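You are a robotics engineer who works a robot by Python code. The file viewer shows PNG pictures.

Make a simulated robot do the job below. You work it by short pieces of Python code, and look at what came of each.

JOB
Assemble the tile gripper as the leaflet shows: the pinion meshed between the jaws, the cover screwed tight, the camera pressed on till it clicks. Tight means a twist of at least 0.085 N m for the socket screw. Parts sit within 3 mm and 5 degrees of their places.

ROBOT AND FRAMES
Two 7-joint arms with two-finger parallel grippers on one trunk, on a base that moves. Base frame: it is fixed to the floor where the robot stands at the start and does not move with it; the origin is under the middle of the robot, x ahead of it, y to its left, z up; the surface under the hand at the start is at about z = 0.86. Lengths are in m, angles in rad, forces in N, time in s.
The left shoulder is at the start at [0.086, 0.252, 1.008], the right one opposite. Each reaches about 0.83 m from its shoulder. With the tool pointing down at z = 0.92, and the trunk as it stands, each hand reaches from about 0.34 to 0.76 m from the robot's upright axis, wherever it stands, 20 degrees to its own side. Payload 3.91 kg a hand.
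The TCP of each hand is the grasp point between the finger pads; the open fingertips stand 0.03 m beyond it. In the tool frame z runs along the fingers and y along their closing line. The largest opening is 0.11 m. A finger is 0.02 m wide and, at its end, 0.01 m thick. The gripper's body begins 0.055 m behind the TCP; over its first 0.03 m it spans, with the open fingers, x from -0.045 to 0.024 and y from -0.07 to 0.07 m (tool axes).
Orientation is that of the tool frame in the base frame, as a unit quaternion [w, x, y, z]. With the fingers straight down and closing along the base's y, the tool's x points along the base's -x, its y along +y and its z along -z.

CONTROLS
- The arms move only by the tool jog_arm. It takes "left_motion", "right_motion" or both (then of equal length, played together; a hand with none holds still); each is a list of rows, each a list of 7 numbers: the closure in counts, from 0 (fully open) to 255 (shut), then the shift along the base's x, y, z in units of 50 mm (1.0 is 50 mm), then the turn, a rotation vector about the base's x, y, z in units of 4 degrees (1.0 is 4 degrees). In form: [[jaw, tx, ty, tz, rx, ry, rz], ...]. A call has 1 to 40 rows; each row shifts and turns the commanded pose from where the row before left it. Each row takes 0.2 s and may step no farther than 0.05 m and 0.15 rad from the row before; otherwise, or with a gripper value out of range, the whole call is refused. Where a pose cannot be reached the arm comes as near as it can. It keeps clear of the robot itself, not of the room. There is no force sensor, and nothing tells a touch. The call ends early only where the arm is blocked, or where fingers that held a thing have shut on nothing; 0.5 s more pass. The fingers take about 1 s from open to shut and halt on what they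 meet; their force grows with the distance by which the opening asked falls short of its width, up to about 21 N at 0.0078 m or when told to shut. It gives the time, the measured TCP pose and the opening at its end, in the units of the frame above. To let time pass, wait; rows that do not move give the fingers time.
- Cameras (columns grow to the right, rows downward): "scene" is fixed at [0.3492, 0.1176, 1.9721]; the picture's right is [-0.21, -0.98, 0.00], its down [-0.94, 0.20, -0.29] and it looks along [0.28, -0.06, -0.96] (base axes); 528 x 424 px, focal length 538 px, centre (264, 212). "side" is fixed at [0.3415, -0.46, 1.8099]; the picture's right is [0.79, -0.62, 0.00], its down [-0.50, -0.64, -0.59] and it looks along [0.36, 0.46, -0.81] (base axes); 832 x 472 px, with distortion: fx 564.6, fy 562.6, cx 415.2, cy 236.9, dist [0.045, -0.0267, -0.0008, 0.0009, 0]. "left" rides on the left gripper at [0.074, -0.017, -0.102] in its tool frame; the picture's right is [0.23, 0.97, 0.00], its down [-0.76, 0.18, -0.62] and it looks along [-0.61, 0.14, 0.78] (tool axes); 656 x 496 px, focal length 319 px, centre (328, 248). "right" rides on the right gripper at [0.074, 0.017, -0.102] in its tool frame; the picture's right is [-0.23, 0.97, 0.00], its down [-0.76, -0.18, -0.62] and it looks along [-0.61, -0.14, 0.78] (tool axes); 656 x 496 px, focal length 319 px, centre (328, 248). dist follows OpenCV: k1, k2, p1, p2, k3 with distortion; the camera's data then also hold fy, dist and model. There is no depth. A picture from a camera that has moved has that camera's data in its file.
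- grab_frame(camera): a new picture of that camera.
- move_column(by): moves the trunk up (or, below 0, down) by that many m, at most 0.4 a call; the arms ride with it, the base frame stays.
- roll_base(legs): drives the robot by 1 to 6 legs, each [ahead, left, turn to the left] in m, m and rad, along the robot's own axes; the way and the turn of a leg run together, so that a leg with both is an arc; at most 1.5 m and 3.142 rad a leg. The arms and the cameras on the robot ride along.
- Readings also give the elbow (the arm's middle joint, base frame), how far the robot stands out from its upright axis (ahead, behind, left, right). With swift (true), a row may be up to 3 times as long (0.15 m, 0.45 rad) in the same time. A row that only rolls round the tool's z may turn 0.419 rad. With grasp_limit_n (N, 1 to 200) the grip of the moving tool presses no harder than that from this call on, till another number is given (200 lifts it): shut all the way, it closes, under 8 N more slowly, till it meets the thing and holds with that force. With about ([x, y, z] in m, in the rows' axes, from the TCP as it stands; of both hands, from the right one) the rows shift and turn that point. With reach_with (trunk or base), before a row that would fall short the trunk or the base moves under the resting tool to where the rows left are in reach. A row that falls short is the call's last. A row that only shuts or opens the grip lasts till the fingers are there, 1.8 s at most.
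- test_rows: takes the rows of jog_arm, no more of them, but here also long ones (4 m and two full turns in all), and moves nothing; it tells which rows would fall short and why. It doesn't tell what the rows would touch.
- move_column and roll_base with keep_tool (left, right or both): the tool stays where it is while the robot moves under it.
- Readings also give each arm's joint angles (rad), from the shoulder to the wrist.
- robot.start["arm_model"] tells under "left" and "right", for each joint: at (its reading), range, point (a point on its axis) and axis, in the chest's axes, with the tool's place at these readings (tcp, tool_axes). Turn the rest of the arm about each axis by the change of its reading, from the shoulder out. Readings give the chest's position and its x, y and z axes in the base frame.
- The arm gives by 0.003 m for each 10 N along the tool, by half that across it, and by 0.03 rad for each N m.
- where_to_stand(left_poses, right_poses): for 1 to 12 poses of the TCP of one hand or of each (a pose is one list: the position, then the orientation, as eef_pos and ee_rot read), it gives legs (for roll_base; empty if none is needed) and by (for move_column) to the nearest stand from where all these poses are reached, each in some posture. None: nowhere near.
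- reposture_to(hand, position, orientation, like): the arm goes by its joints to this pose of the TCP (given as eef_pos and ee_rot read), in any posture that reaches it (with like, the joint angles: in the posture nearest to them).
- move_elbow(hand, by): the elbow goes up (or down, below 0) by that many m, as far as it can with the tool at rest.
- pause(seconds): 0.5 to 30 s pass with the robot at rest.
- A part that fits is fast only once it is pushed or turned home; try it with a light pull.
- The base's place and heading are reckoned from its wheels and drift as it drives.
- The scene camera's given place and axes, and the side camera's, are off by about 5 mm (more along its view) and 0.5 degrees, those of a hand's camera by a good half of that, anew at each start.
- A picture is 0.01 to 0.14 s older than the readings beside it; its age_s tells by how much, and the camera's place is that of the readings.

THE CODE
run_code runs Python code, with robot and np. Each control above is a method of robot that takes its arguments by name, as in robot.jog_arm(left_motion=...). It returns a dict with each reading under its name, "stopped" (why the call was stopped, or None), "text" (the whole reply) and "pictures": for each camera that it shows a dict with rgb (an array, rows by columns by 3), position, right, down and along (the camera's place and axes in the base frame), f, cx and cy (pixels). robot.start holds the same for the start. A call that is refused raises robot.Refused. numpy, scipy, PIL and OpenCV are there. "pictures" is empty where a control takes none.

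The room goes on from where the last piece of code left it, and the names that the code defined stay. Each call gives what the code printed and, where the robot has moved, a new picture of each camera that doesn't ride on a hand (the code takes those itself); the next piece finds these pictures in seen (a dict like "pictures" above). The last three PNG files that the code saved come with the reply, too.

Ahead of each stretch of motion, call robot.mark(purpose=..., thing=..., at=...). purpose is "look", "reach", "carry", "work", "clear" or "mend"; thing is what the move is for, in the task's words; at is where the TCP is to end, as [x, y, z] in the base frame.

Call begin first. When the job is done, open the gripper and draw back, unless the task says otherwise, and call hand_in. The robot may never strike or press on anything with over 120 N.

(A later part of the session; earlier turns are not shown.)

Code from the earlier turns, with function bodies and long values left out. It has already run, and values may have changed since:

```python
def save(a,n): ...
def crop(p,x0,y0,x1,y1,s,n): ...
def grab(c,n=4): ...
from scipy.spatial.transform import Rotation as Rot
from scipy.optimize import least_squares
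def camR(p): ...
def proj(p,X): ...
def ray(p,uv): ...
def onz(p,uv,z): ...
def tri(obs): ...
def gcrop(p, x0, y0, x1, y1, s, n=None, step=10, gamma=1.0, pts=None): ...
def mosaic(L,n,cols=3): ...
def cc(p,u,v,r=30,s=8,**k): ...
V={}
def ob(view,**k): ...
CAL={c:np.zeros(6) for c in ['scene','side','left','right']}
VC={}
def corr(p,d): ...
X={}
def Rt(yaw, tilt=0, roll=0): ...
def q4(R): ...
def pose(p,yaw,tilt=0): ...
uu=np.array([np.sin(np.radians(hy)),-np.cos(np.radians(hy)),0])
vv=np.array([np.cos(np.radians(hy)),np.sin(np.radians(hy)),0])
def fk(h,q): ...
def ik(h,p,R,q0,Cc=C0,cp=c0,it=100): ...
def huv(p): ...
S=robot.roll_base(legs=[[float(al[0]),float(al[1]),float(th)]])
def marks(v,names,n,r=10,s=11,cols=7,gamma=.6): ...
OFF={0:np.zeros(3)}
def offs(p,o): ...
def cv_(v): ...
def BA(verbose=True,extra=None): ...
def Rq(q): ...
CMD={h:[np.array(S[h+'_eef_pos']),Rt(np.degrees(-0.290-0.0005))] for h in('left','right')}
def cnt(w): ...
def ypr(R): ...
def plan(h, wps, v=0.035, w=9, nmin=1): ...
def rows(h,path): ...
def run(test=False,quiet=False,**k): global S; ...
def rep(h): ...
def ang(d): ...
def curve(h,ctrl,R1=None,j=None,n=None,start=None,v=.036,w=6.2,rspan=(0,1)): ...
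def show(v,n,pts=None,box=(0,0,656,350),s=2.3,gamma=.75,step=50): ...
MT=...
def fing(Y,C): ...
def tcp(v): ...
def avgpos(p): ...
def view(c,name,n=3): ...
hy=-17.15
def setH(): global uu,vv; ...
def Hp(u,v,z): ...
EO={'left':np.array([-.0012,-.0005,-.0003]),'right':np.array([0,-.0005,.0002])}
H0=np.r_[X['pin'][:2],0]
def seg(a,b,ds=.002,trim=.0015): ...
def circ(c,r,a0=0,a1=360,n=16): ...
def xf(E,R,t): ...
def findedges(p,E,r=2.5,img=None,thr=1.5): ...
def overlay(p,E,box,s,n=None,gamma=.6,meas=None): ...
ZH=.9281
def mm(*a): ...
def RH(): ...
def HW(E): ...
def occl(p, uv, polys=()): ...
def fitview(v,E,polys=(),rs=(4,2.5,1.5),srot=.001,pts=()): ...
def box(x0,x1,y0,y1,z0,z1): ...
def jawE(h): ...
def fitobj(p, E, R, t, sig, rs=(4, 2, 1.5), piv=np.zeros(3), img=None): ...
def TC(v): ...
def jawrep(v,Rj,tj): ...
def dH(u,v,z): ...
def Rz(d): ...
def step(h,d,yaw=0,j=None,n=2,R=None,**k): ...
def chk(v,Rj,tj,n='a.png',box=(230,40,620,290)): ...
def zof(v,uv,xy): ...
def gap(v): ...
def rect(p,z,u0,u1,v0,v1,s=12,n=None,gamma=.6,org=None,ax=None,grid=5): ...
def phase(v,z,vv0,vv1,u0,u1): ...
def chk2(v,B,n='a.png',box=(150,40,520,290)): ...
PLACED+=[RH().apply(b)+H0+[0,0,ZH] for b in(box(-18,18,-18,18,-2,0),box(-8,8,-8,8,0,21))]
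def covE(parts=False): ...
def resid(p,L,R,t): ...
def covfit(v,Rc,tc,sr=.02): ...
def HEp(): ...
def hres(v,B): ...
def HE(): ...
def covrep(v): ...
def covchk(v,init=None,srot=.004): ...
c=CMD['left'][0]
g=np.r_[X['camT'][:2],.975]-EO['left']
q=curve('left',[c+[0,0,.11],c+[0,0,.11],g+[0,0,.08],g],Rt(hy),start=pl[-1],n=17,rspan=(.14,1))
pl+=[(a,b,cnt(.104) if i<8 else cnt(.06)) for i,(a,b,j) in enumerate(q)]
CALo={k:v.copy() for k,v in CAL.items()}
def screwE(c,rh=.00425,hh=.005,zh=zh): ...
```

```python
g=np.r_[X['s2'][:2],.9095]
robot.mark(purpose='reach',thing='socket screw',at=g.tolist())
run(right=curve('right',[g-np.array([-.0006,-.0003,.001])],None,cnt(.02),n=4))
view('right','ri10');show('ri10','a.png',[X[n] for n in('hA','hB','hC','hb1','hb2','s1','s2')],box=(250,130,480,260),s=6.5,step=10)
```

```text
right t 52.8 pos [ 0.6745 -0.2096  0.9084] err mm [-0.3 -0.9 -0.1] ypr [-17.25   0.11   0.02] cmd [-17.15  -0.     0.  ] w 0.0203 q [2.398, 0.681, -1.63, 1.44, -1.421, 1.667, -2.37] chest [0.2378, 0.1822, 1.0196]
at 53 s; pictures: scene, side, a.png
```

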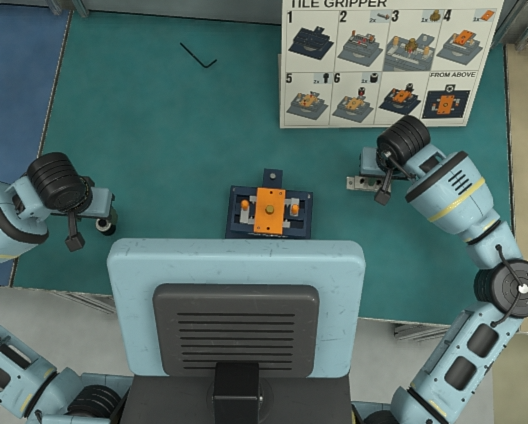

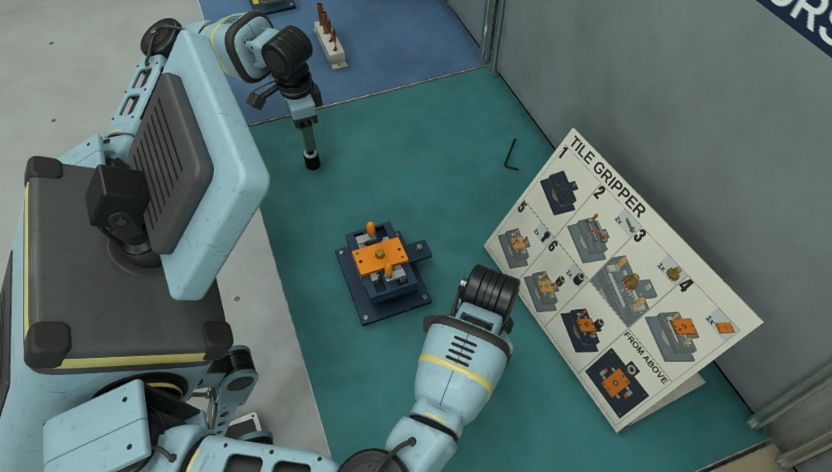

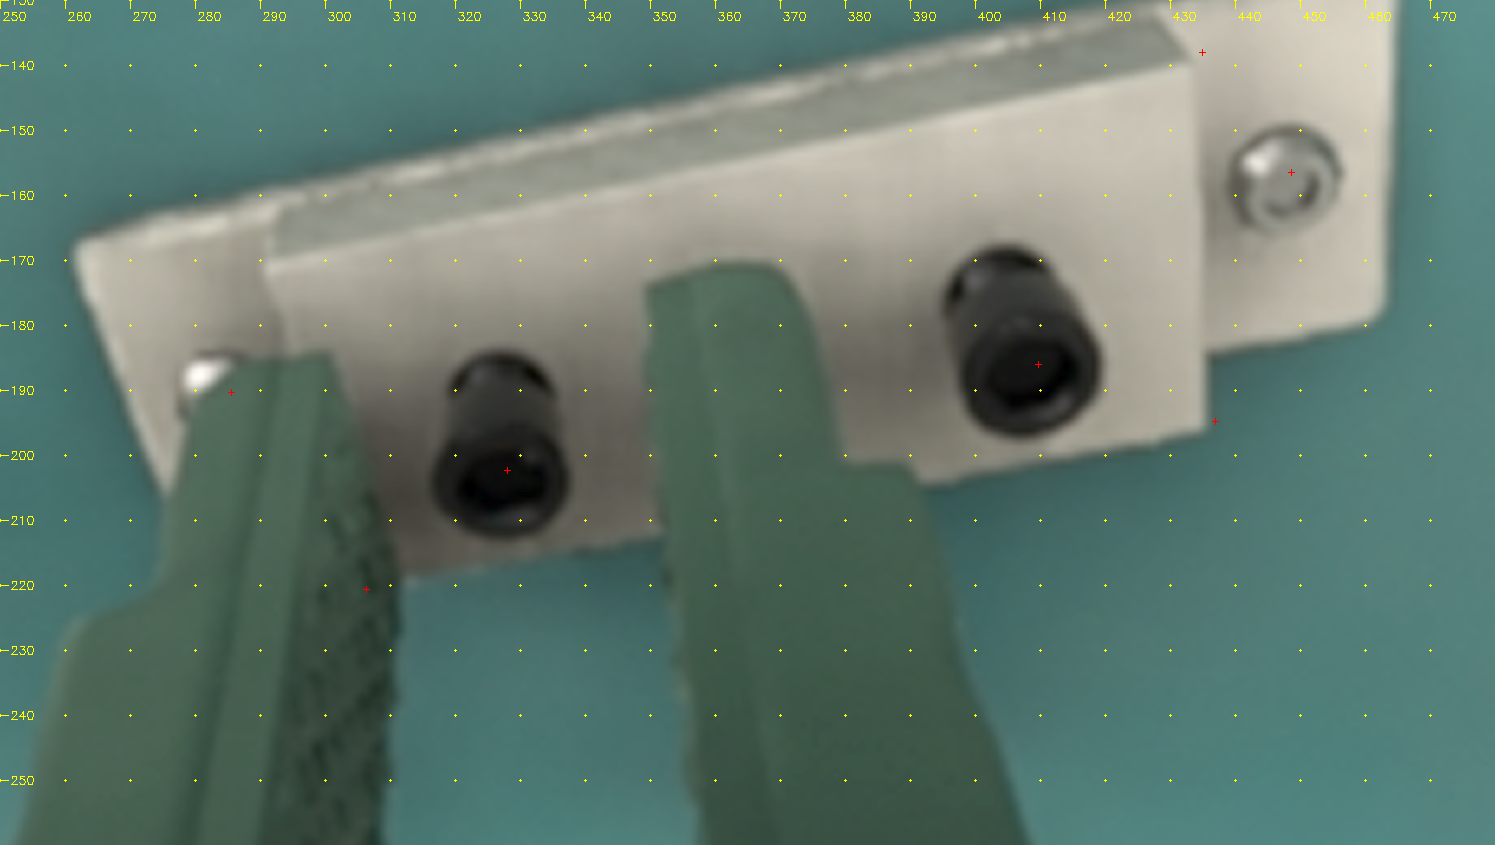

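```python
ob('ri10',hA=(433,139.3),hB=(436,196.4),hD=(290.4,170.3),hb1=(448,158),s1=(408.6,187),s2=(327.1,203.8))
BA(False,fing);print({c:np.round((CAL[c]-CALo[c])*1e3,2) for c in CAL})
p,R=tcp('ri10');print(p-CMD['right'][0],ypr(R),R.inv().apply(X['s2']-p),X['s2'],huv(X['s1']),huv(X['s2']))
print(corr(MT['right'],CAL['right'])['position'])
```

```text
{'scene': array([-0.17,  0.14, -0.19,  0.26,  0.17, -0.16]), 'side': array([ 0.09, -0.22, -0.39, -0.14,  0.08, -0.2 ]), 'left': array([ 0.03, -0.05, -0.02, -0.35, -0.18, -0.19]), 'right': array([ 0.03, -0.06, -0.  , -0.37, -0.2 ,  0.02])}
[-0.0001  0.0004 -0.    ] [-17.26   0.01  -0.09] [ 0.0001 -0.001   0.0246] [ 0.6743 -0.2093  0.8838] [0.1918 0.0998 0.8838] [0.2277 0.0999 0.8838]
[ 0.0714  0.0158 -0.0989]
at 53 s; pictures: none, as the robot has not moved
```

```python
run(right=plan('right',[(CMD['right'][0]+dH(.9,-.1,.6),None,None,1),(None,None,255,1)]))
view('right','ri11',6)
c=CMD['right'][0];EO['right']=np.array([-.0002,-.0008,.0003])
g=Hp(0,.038,.992)-EO['right']
pr=curve('right',[c+[0,0,.13],c+[0,0,.13],g+[0,0,.065],g+[0,0,.04],g],Rt(hy+48),n=14,rspan=(.12,.95))
print([(huv(a[0]).tolist(),float(ypr(a[1])[0])) for a in pr])
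run(test=True,right=pr)
show('ri11','a.png',None,box=(280,160,380,230),s=14,step=10,gamma=.5)
```

```text
right t 53.5 pos [ 0.6746 -0.2096  0.9085] err mm [ 0.2 -0.  -0.6] ypr [-17.25   0.11   0.02] cmd [-17.15  -0.     0.  ] w 0.0092 q [2.398, 0.681, -1.628, 1.438, -1.422, 1.667, -2.374] chest [0.2379, 0.1822, 1.0196]
[([0.228, 0.1001, 0.9222], -17.15), ([0.2276, 0.1, 0.9408], -17.15), ([0.2258, 0.0995, 0.9639], -15.04), ([0.2188, 0.0976, 0.9898], -10.6), ([0.2009, 0.0927, 1.0125], -5.71), ([0.1739, 0.0854, 1.0267], -0.52), ([0.1435, 0.0771, 1.0344], 4.83), ([0.1124, 0.0687, 1.038], 10.17), ([0.082, 0.0605, 1.0386], 15.36), ([0.0535, 0.0527, 1.0366], 20.25), ([0.0281, 0.0458, 1.0313], 24.69), ([0.0082, 0.0404, 1.0208], 28.51), ([-0.0001, 0.0381, 1.0048], 30.85), ([-0.0008, 0.038, 0.9917], 30.85)]
every row is in reach
at 54 s; pictures: scene, side, a.png
```

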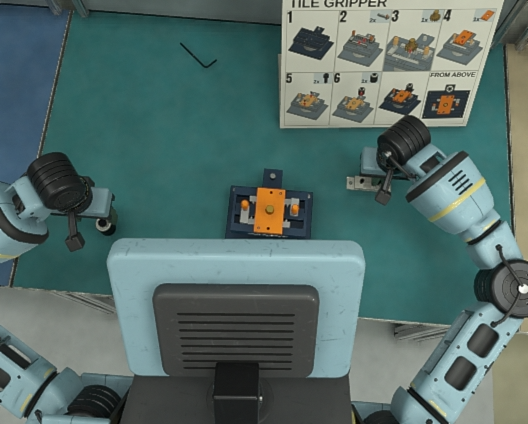

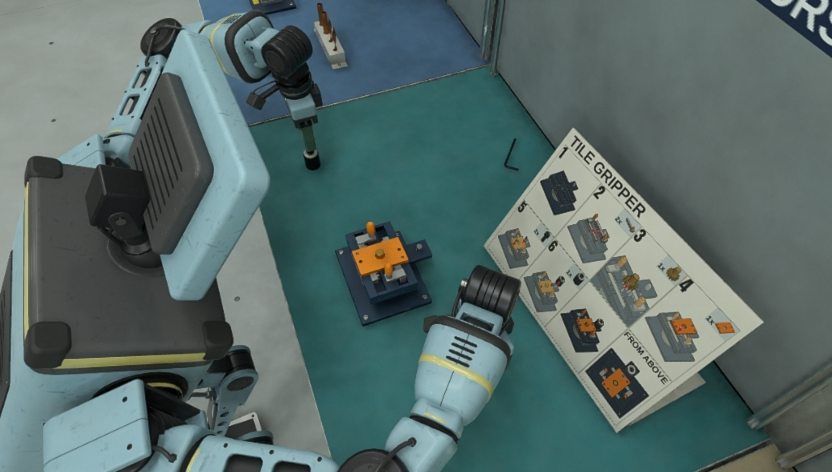

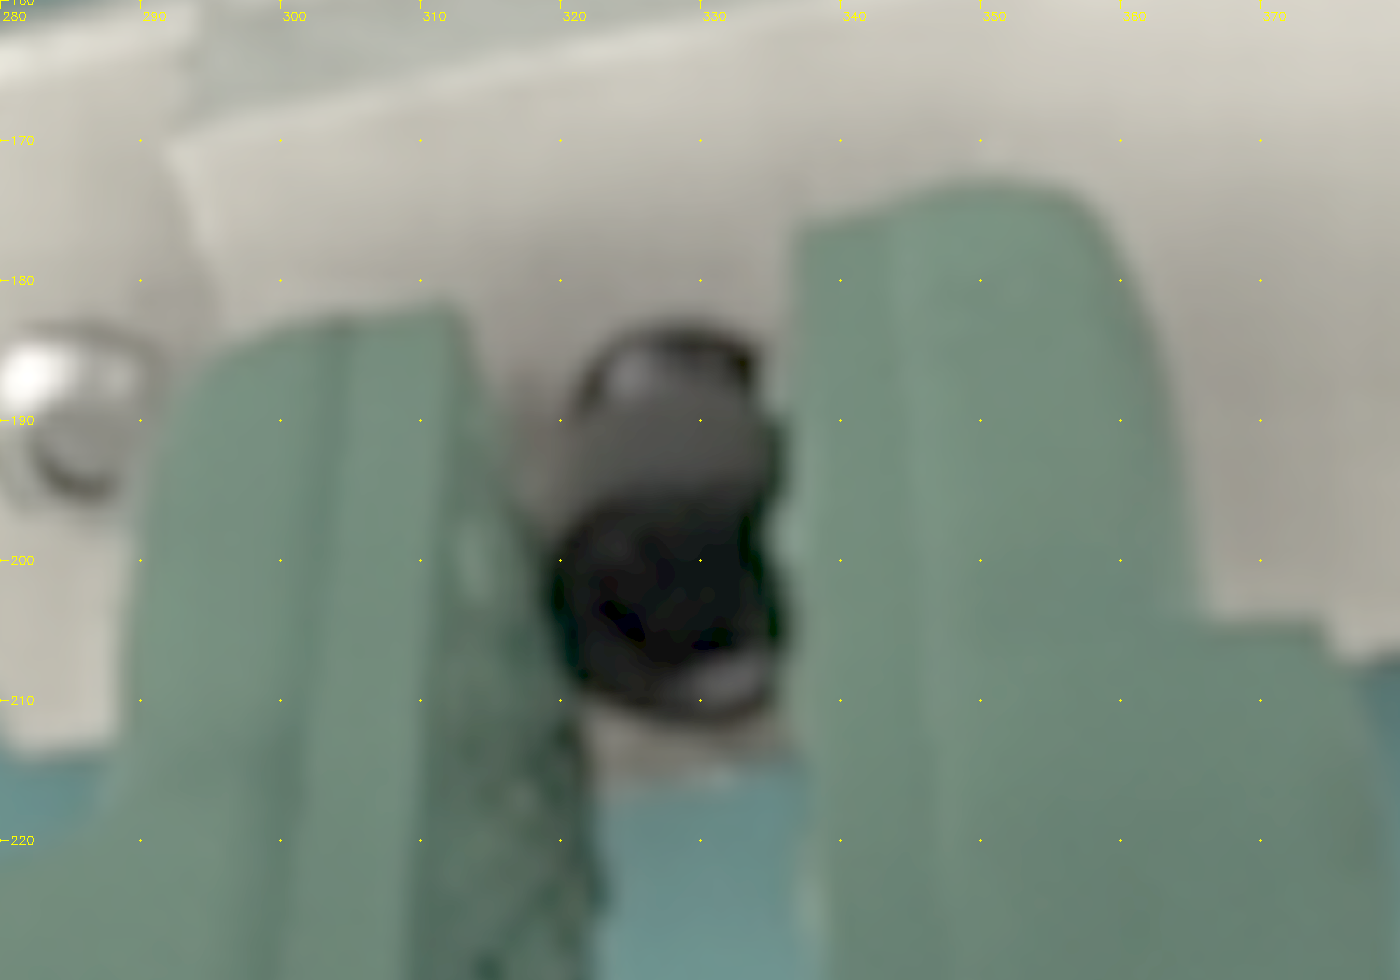

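```python
robot.mark(purpose='carry',thing='socket screw',at=Hp(0,.038,.974).tolist())
run(right=pr);view('right','ri12',6)
print([l for l in S['text'].split('\n') if 'allow' in l])
show('ri12','b.png',None,box=(280,150,380,230),s=13,step=10,gamma=.5)
ZC=.9358
COV=xf(covE(),Rz(.2)*RH(),H0+dH(-.3,-.2,0)+[0,0,ZC])
COVB=RH().apply(box(-28,28,-46,46,0,8))+H0+[0,0,ZH]
SB=[box(-4.5,4.5,-4.5,4.5,24,30),box(-3,3,-3,3,30,47)]
def chk3(v,B=SB,n='a.png',box=(130,0,520,300),srot=.002,init=None):
    if init is not None: VC[v]=init.copy()
    c=cv_(v);E1=HW(HE());E1=E1[~occl(V[v],proj(c,E1[:,:3]),[proj(c,b) for b in PLACED+[COVB]])]
    tall=[PLACED[i] for i in(2,5,7)]+PLACED[8:]
    E,m=fitview(v,np.vstack([E1,COV,COV]),[proj(TC(v),b) for b in B]+[proj(c,b) for b in tall],rs=(6,4,2.5,1.5),srot=srot)
    if n: overlay(cv_(v),E,box,1500/(box[2]-box[0]),n,meas=m)
chk3('ri12')
```

```text
right t 56.8 pos [0.6819 0.0259 0.9916] err mm [-0.6 -1.5 -0.1] ypr [30.63  0.2   0.3 ] cmd [30.85 -0.    0.  ] w 0.0092 q [2.496, 0.204, -1.485, 1.351, -1.3, 1.772, -2.78] chest [0.2379, 0.1822, 1.0192]
["right joints allow a turn about the tool's z of: [5.934, -0.175]"]
ri12 n 345 med res px 0.21 corr [-0.5 -1.  -0.  -1.6 -2.  -1.2] tcp huv [0.0008 0.0379 0.9914] [30.66  0.34  0.1 ] act-cmd [-0.55 -1.56 -0.3 ]
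at 57 s; pictures: scene, side, b.png, a.png
```

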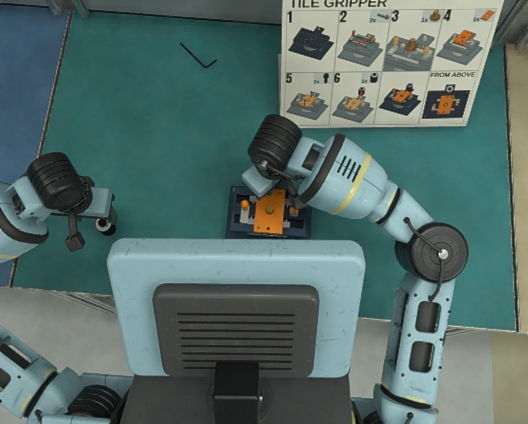

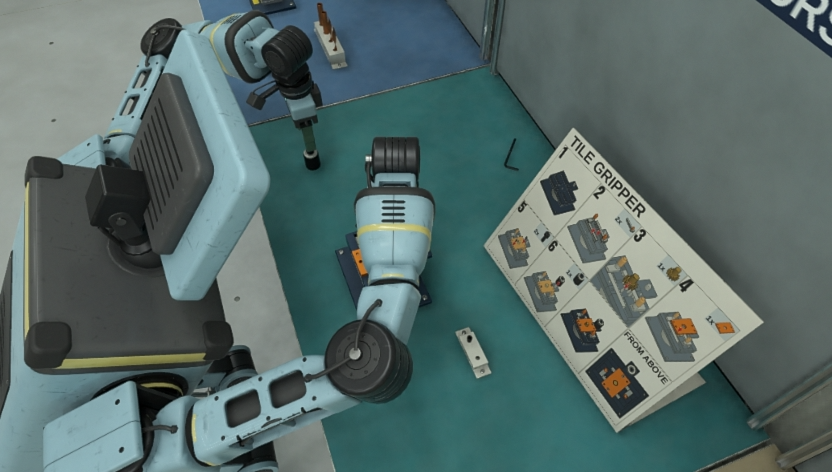

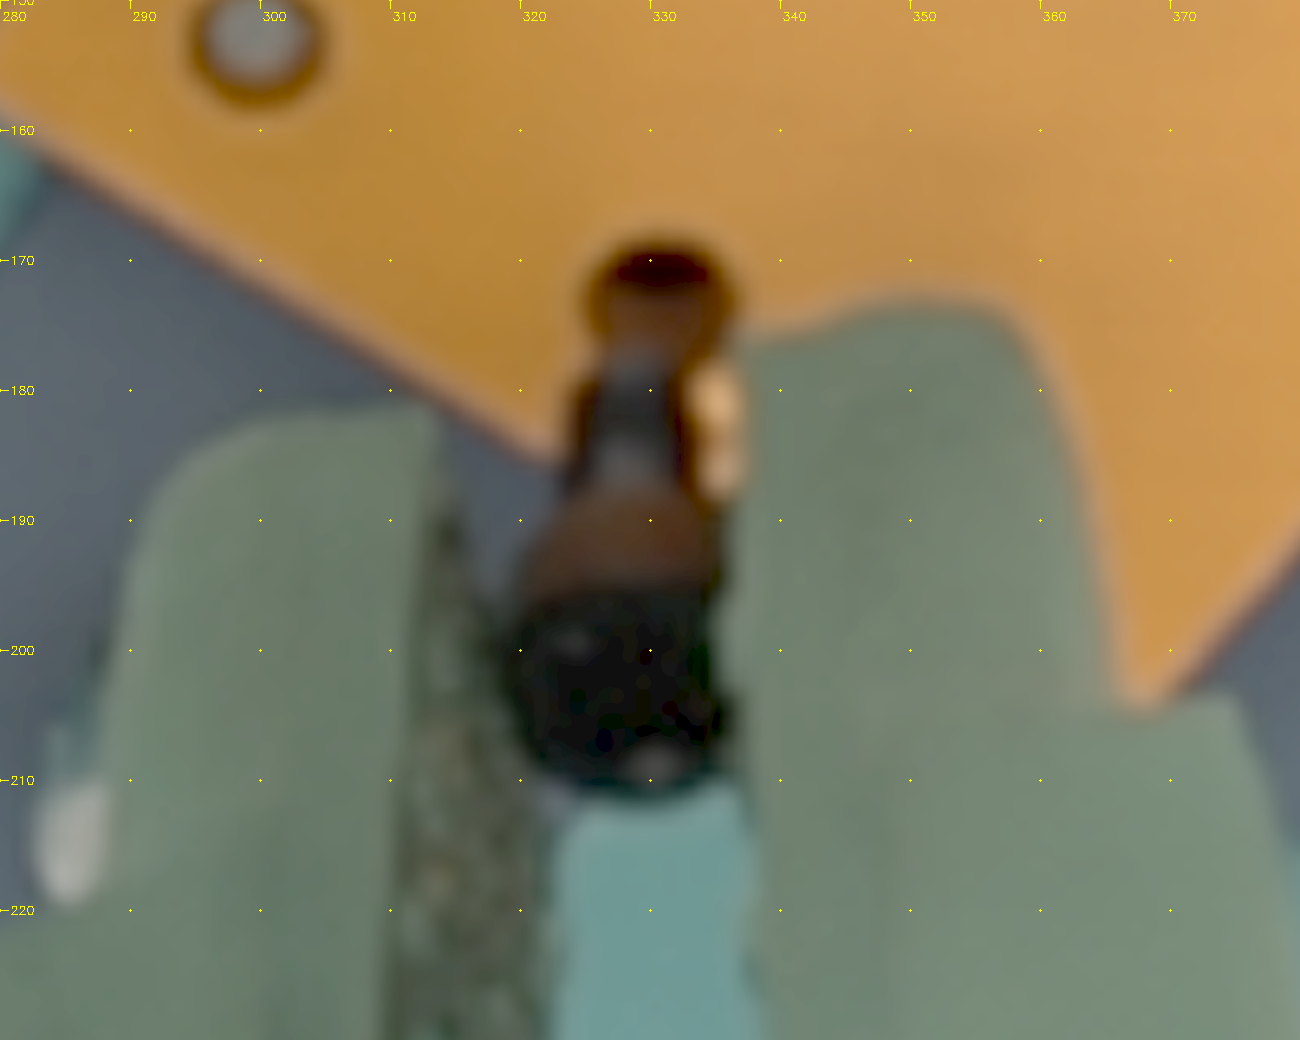

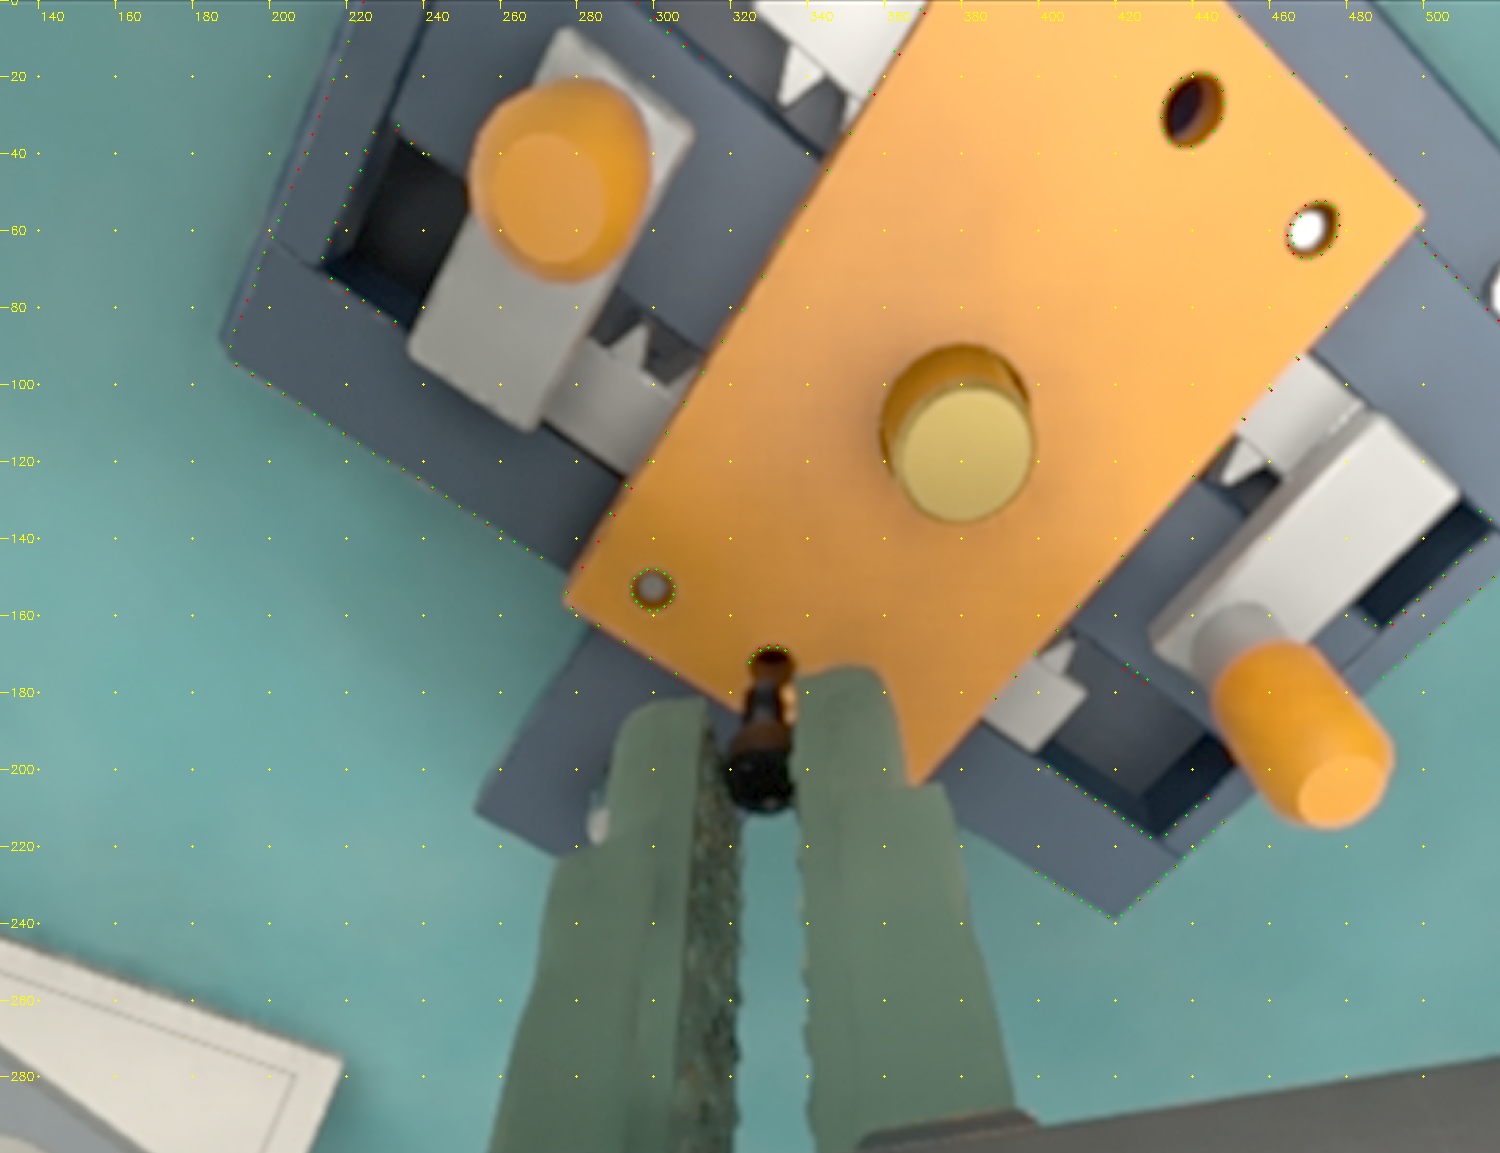

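```python
def scE(x,y,zt,L):
    return np.vstack([circ(mm(x,y,zt),.00425,n=36),circ(mm(x,y,zt+5),.00425,-90,90,16),circ(mm(x,y,zt+5+L),.0025,-90,90,12),seg(mm(x,y+2.5,zt+5),mm(x,y+2.5,zt+5+L)),seg(mm(x,y-2.5,zt+5),mm(x,y-2.5,zt+5+L))])
mosaic([overlay(TC('ri12'),scE(0,-.3,25.2,L),(312,162,346,216),14,gamma=.5) for L in(12,14,16)],'a.png')
p,R=tcp('ri12');print(huv(p+R.apply(mm(0,-.3,42))),huv(p+R.apply(mm(0,0,55))))
```

```text
[0.0008 0.0382 0.9494] [0.0005 0.038  0.9364]
at 57 s; pictures: a.png
```

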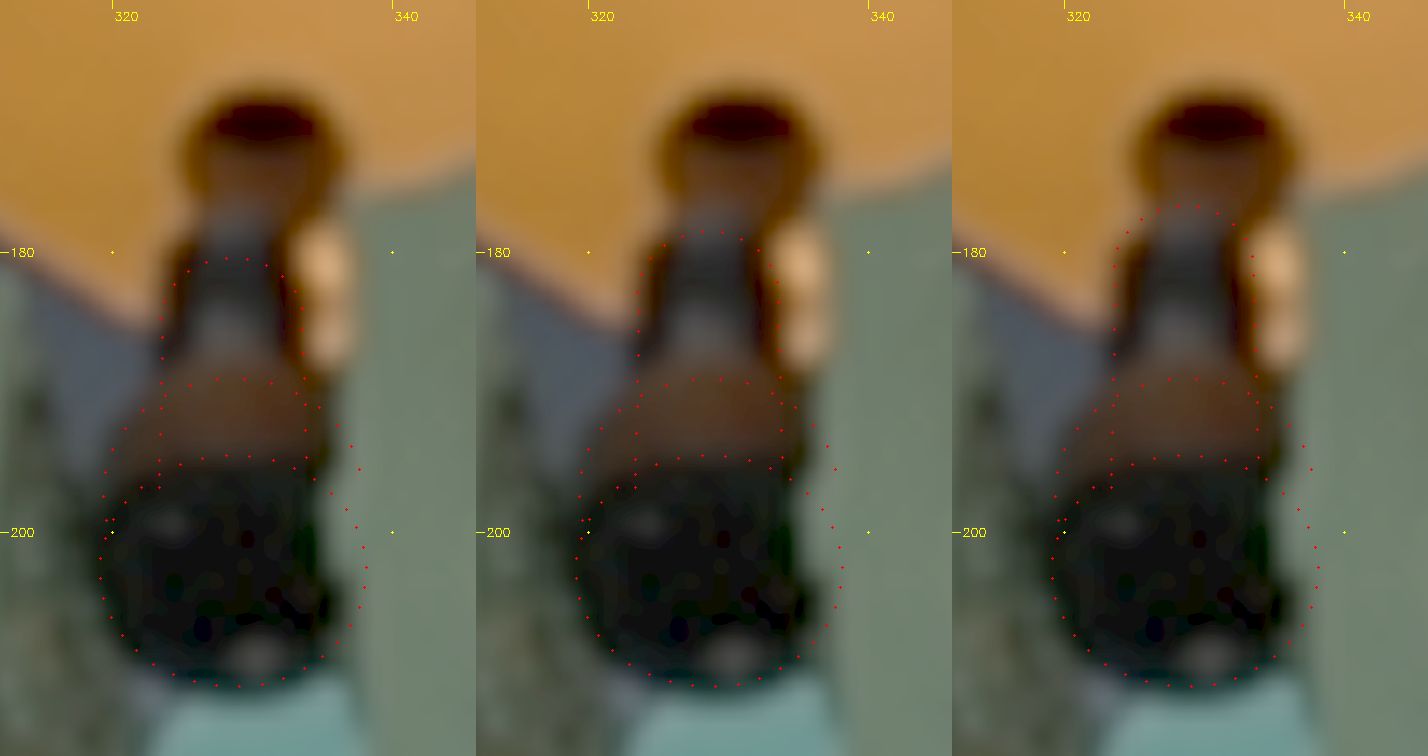

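```python
SC=mm(0,-.3,46.4)
def screp(v):
    p,R=tcp(v);print('tip',huv(p+R.apply(SC)),'head',huv(p+R.apply(SC-[0,0,.019])))
step('right',dH(-1,-.3,-7.5),0,n=2)
view('right','ri13',4);chk3('ri13');screp('ri13')
show('ri13','b.png',None,box=(280,150,380,230),s=10,step=10,gamma=.5)
```

```text
right t 57.6 pos [0.6826 0.027  0.9839] err mm [ 0.1 -1.4 -0.3] ypr [30.6   0.28  0.16] cmd [30.85 -0.    0.  ] w 0.0092 q [2.484, 0.206, -1.491, 1.361, -1.309, 1.759, -2.773] chest [0.2379, 0.1821, 1.0192]
ri13 n 327 med res px 0.25 corr [-0.1 -1.  -0.3 -2.9  0.1 -1.8] tcp huv [-0.0004  0.0382  0.9838] [30.75  0.36  0.25] act-cmd [ 0.08 -1.56 -0.37]
tip [-0.0005  0.0385  0.9374] head [-0.0004  0.0384  0.9564]
at 58 s; pictures: scene, side, a.png, b.png
```

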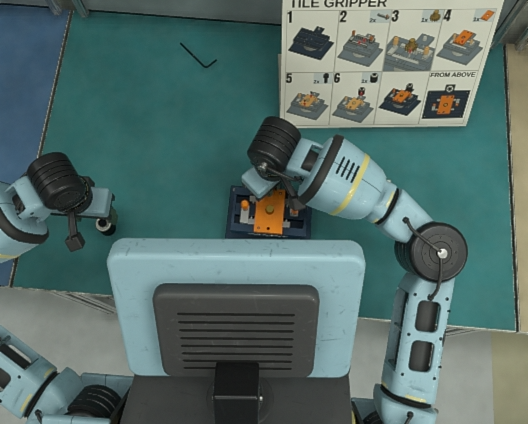

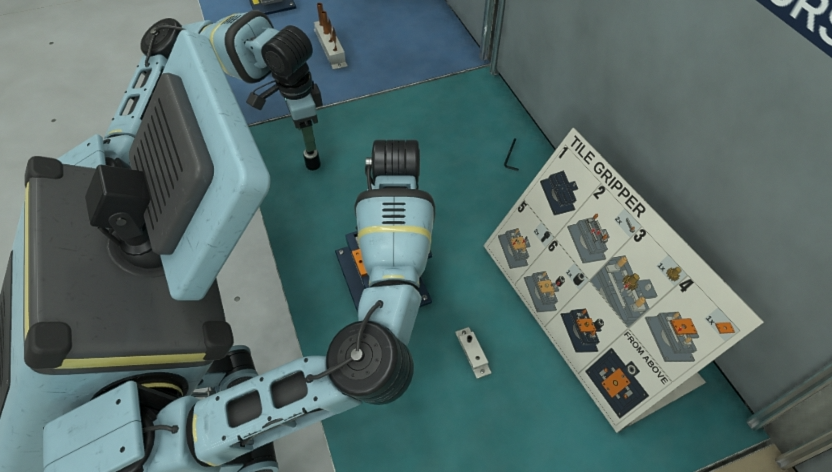

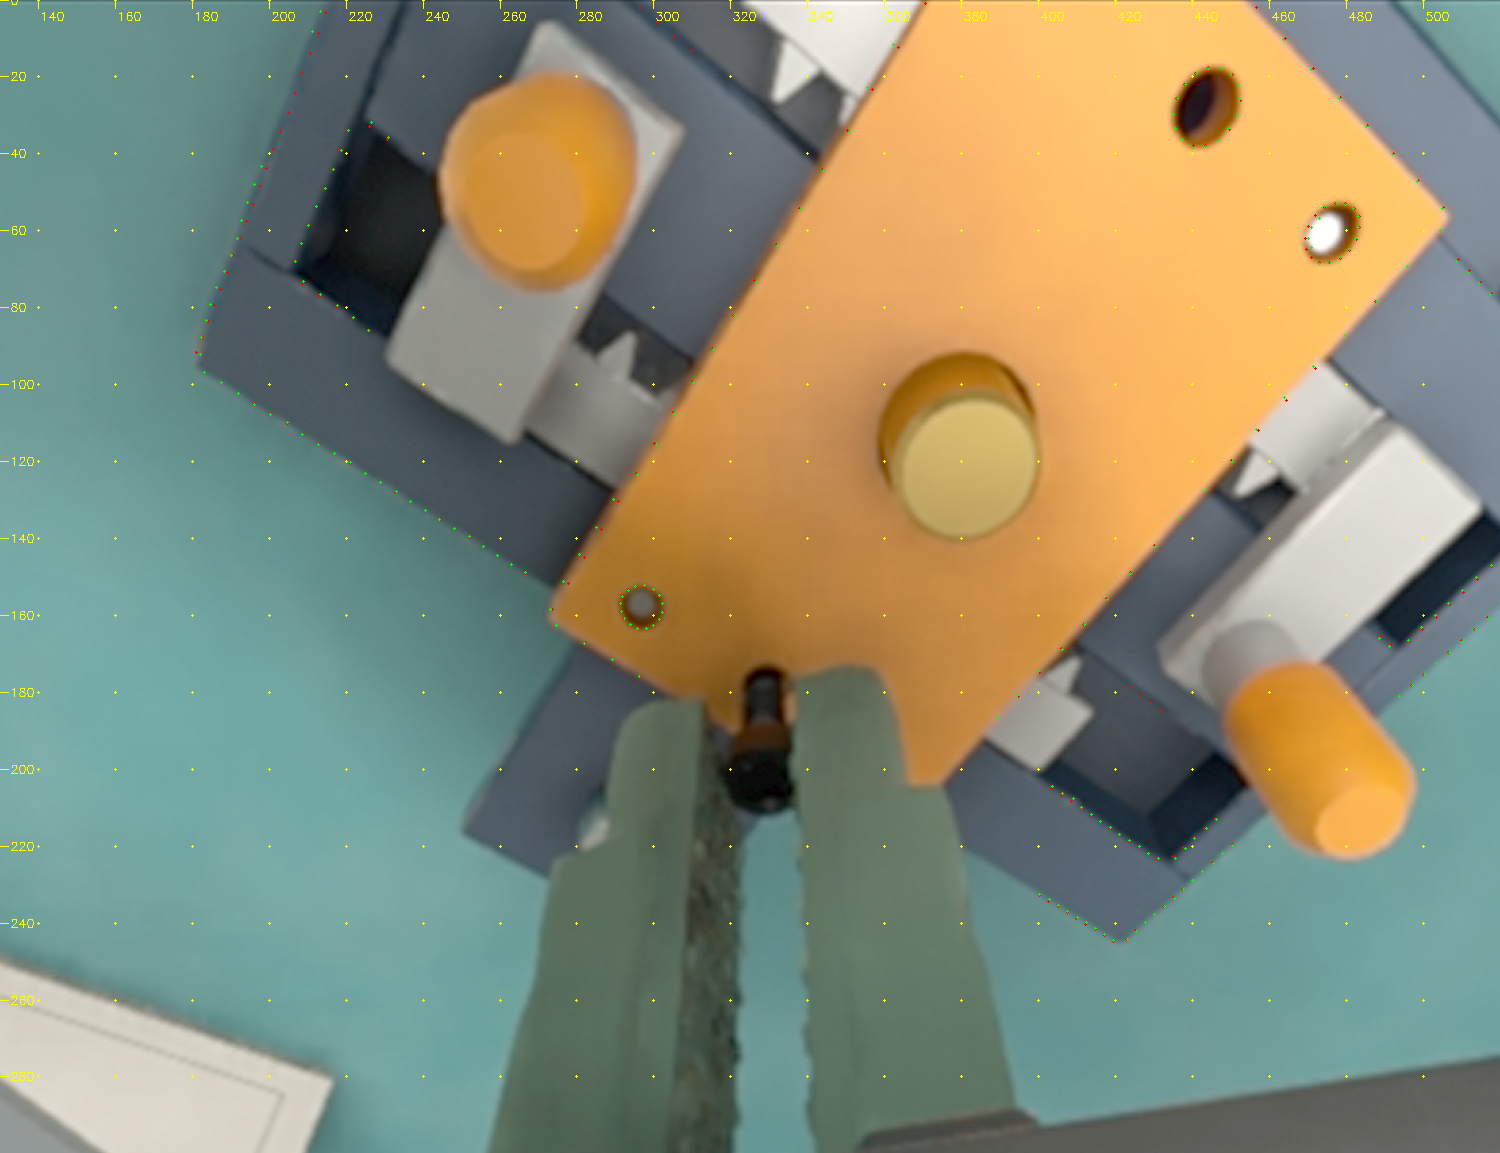

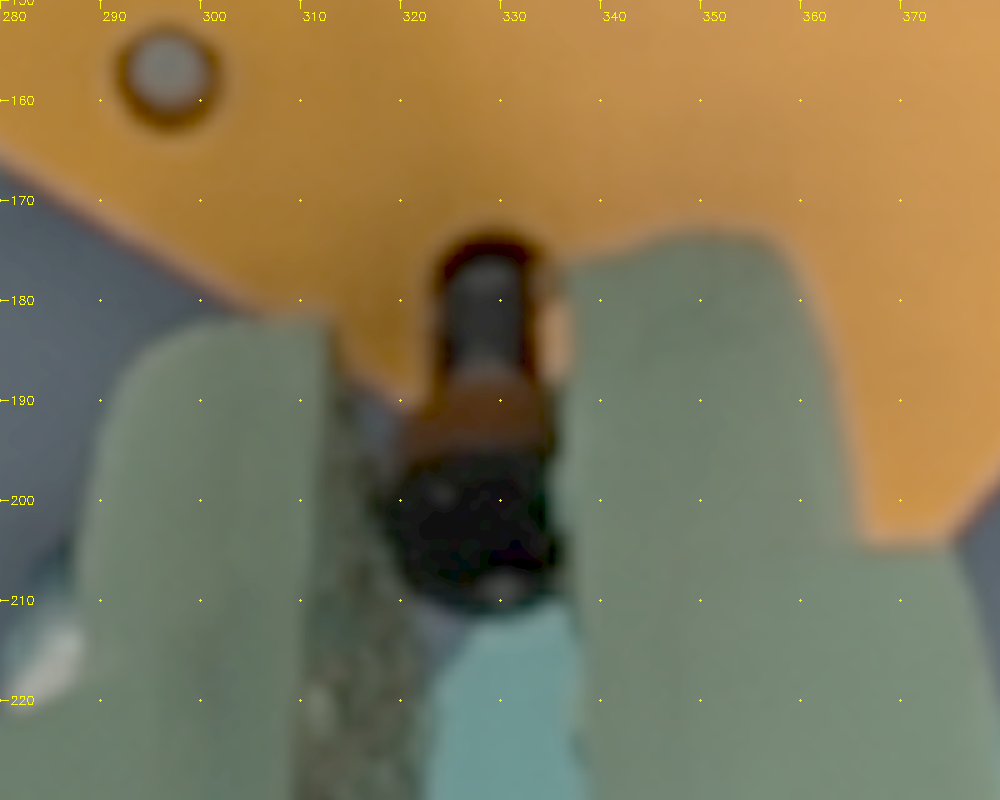

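```python
NV=[13]
def rv_(n=3,img='a.png'):
    NV[0]+=1;v='ri%d'%NV[0];view('right',v,n);chk3(v,n=img);screp(v);return v
def lagz(v): return (tcp(v)[0]-V[v]['cmd'][0])[2]
c=CMD['right'][0]
run(right=plan('right',[(c+dH(.2,-.5,-.7),None,None,1),(c+dH(.2,-.5,-4),None,None,1)]))
v=rv_()
for d in(6,2.5,2):
    if lagz(v)>.0006:break
    step('right',dH(0,0,-d),0,n=2);v=rv_()
show(v,'b.png',None,box=(280,150,380,230),s=10,step=10,gamma=.5)
```

```text
right t 58.5 pos [0.682  0.0275 0.98  ] err mm [ 0.  -0.9 -0.2] ypr [30.6   0.28  0.16] cmd [30.85 -0.    0.  ] w 0.0092 q [2.478, 0.208, -1.492, 1.368, -1.312, 1.754, -2.772] chest [0.2379, 0.1822, 1.0192]
ri14 n 327 med res px 0.24 corr [-0.6 -0.8  0.3 -5.4 -1.  -1.8] tcp huv [-0.0003  0.0381  0.9802] [30.71  0.44  0.16] act-cmd [ 0.51 -1.52 -0.01]
tip [-0.0005  0.0385  0.9338] head [-0.0003  0.0384  0.9528]
right t 59.3 pos [0.6819 0.0264 0.9752] err mm [-0.1 -2.   1. ] ypr [30.6   0.28  0.16] cmd [30.85 -0.    0.  ] w 0.0092 q [2.468, 0.213, -1.496, 1.382, -1.319, 1.745, -2.763] chest [0.238, 0.1822, 1.0192]
ri15 n 327 med res px 0.32 corr [ 1.  -1.9 -0.5 -8.  -5.3 -4.6] tcp huv [-0.0003  0.0367  0.9745] [30.6   0.52 -0.27] act-cmd [-0.8  -1.18  0.27]
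tip [-0.0002  0.0374  0.9281] head [-0.0002  0.0372  0.9471]
right t 60.2 pos [0.6819 0.0262 0.9718] err mm [-0.1 -2.2  0.1] ypr [30.6   0.28  0.16] cmd [30.85 -0.    0.  ] w 0.0092 q [2.464, 0.215, -1.497, 1.386, -1.323, 1.742, -2.763] chest [0.238, 0.1822, 1.0192]
ri16 n 324 med res px 0.34 corr [ 0.8 -1.9 -1.  -9.  -5.8 -2.4] tcp huv [0.0001 0.037  0.9723] [30.63  0.52 -0.24] act-cmd [-0.63 -1.64  0.62]
tip [0.0001 0.0377 0.9259] head [0.0002 0.0375 0.9449]
at 60 s; pictures: scene, side, a.png, b.png
```

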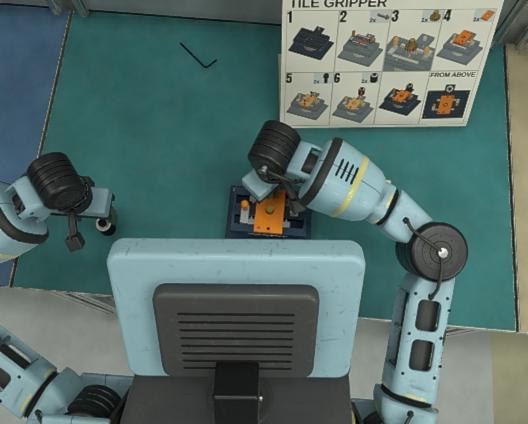

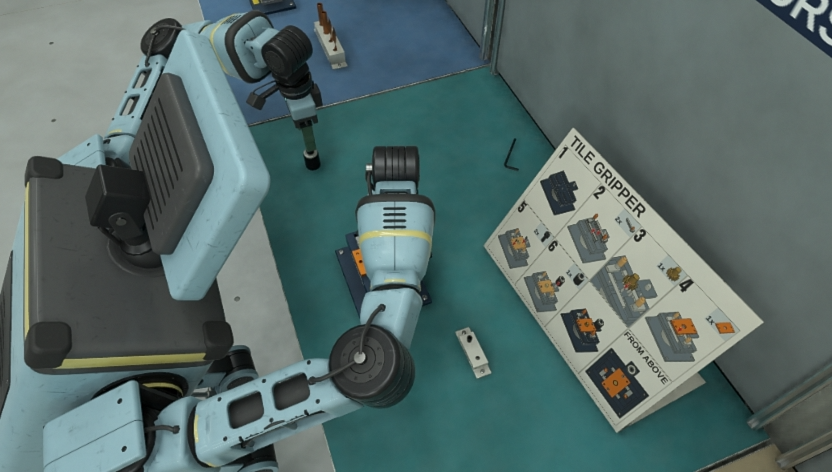

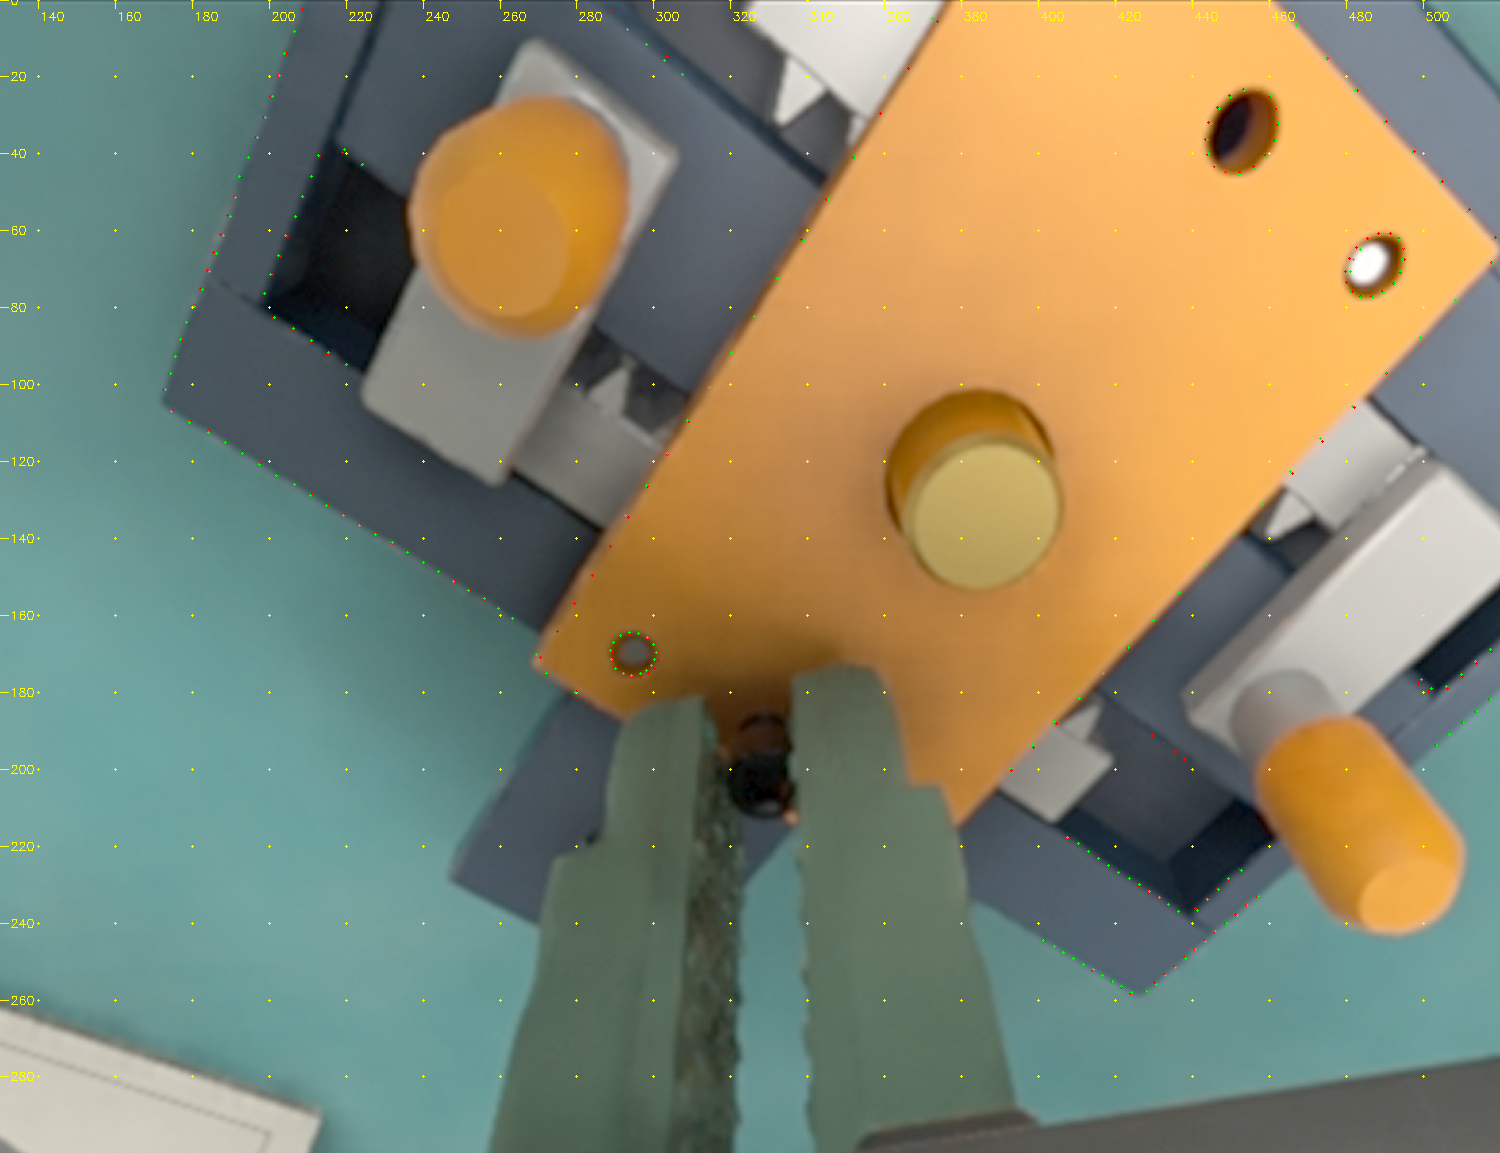

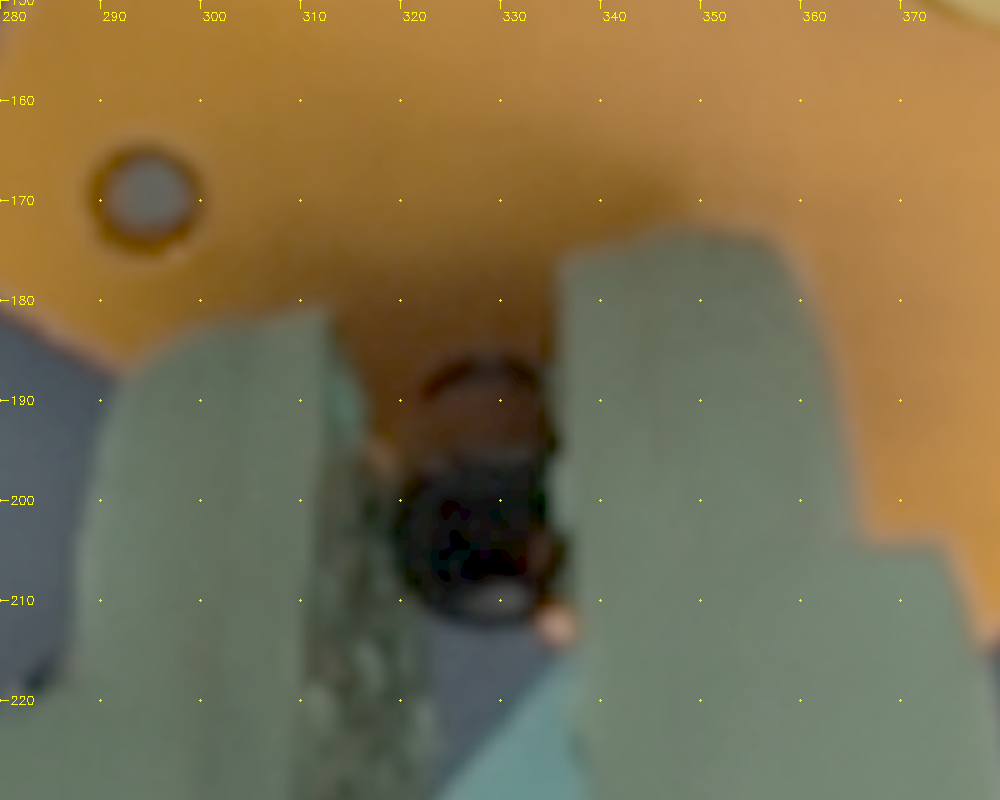

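```python
CO=np.array([-.0003,-.0002,.0035])
def covW(co): return xf(covE(),Rot.from_euler('z',co[2])*RH(),H0+co[0]*uu+co[1]*vv+[0,0,ZC])
def chk3(v,B=SB,n='a.png',box=(130,0,520,300),srot=.0015,init=None,sco=.0004):
    global CO
    if init is not None: VC[v]=init.copy()
    c=cv_(v);tall=[proj(TC(v),b) for b in B]+[proj(c,PLACED[i]) for i in [2,5,7]+list(range(8,len(PLACED)))]
    E1=HW(HE());E1=E1[~occl(V[v],proj(c,E1[:,:3]),tall+[proj(c,b) for b in PLACED+[COVB]])]
    k2=~occl(V[v],proj(c,covW(CO)[:,:3]),tall)
    base=offs(V[v],OFF.get(V[v]['stand']));C=CAL[V[v]['cam']];x=np.r_[VC.get(v,np.zeros(6)),CO]
    EE=lambda x:np.vstack([E1,covW(x[6:])[k2]])
    for r in(6,4,2.5,1.5):
        m,nn,ok,g=findedges(corr(base,C+x[:6]),EE(x),r)
        f=lambda x:np.r_[((proj(corr(base,C+x[:6]),EE(x)[ok,:3])-m[ok])*nn[ok]).sum(1)/.6,x[:6]/np.array([.001]*3+[srot]*3),(x[6:]-CO)/[sco,sco,sco*20]]
        s=least_squares(f,x,x_scale=1e-3,loss='soft_l1',f_scale=.7);x=s.x
    VC[v]=x[:6];CO=x[6:];p,R=tcp(v)
    print(v,'n',ok.sum(),'res',round(np.median(np.abs(s.fun[:ok.sum()]))*.6,2),np.round(x*1e3,1),'tcp',huv(p),ypr(R),'act-cmd',np.round((p-V[v]['cmd'][0])*1e3,2))
    if n: overlay(cv_(v),EE(x),box,1500/(box[2]-box[0]),n,meas=m[ok])
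for v in('ri12','ri13','ri14','ri15','ri16'): chk3(v,init=np.zeros(6),n=None);screp(v)
mosaic([gcrop(V[v],308,165,348,220,9,gamma=.45) for v in('ri13','ri14','ri15','ri16')],'b.png',4)
```

```text
ri12 n 243 res 0.21 [-0.7 -0.6  0.2  0.4 -1.3 -0.4 -0.4 -0.   1.8] tcp [0.0008 0.0382 0.9913] [30.65  0.24  0.18] act-cmd [-0.28 -1.57 -0.43]
tip [0.0007 0.0384 0.9449] head [0.0008 0.0384 0.9639]
ri13 n 241 res 0.27 [-0.1 -0.5  0.3  0.2 -0.1 -0.5 -0.5  0.1  0.9] tcp [-0.0006  0.0386  0.9835] [30.69  0.2   0.33] act-cmd [ 0.53 -1.44 -0.67]
tip [-0.0007  0.0387  0.9371] head [-0.0006  0.0388  0.9561]
ri14 n 235 res 0.22 [-0.8  0.1  0.8 -0.1 -0.4 -0.4 -0.5  0.1  0.4] tcp [-0.0005  0.0386  0.9799] [30.67  0.16  0.3 ] act-cmd [ 1.06 -1.47 -0.27]
tip [-0.0006  0.0387  0.9335] head [-0.0005  0.0388  0.9525]
ri15 n 238 res 0.19 [-0.1 -0.7  0.3  0.2 -0.4 -0.1 -0.2  0.1 -5. ] tcp [-0.0001  0.0375  0.974 ] [30.58  0.14  0.21] act-cmd [-0.08 -1.52 -0.19]
tip [-0.0001  0.0377  0.9276] head [-0.0001  0.0377  0.9466]
ri16 n 238 res 0.22 [-0.2 -0.6 -0.3 -0.2 -1.9  2.  -0.2  0.1 -6. ] tcp [0.0002 0.0378 0.9719] [30.57  0.1   0.2 ] act-cmd [ 0.06 -1.93  0.18]
tip [0.0002 0.0379 0.9255] head [0.0003 0.038  0.9445]
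at 60 s; pictures: b.png
```

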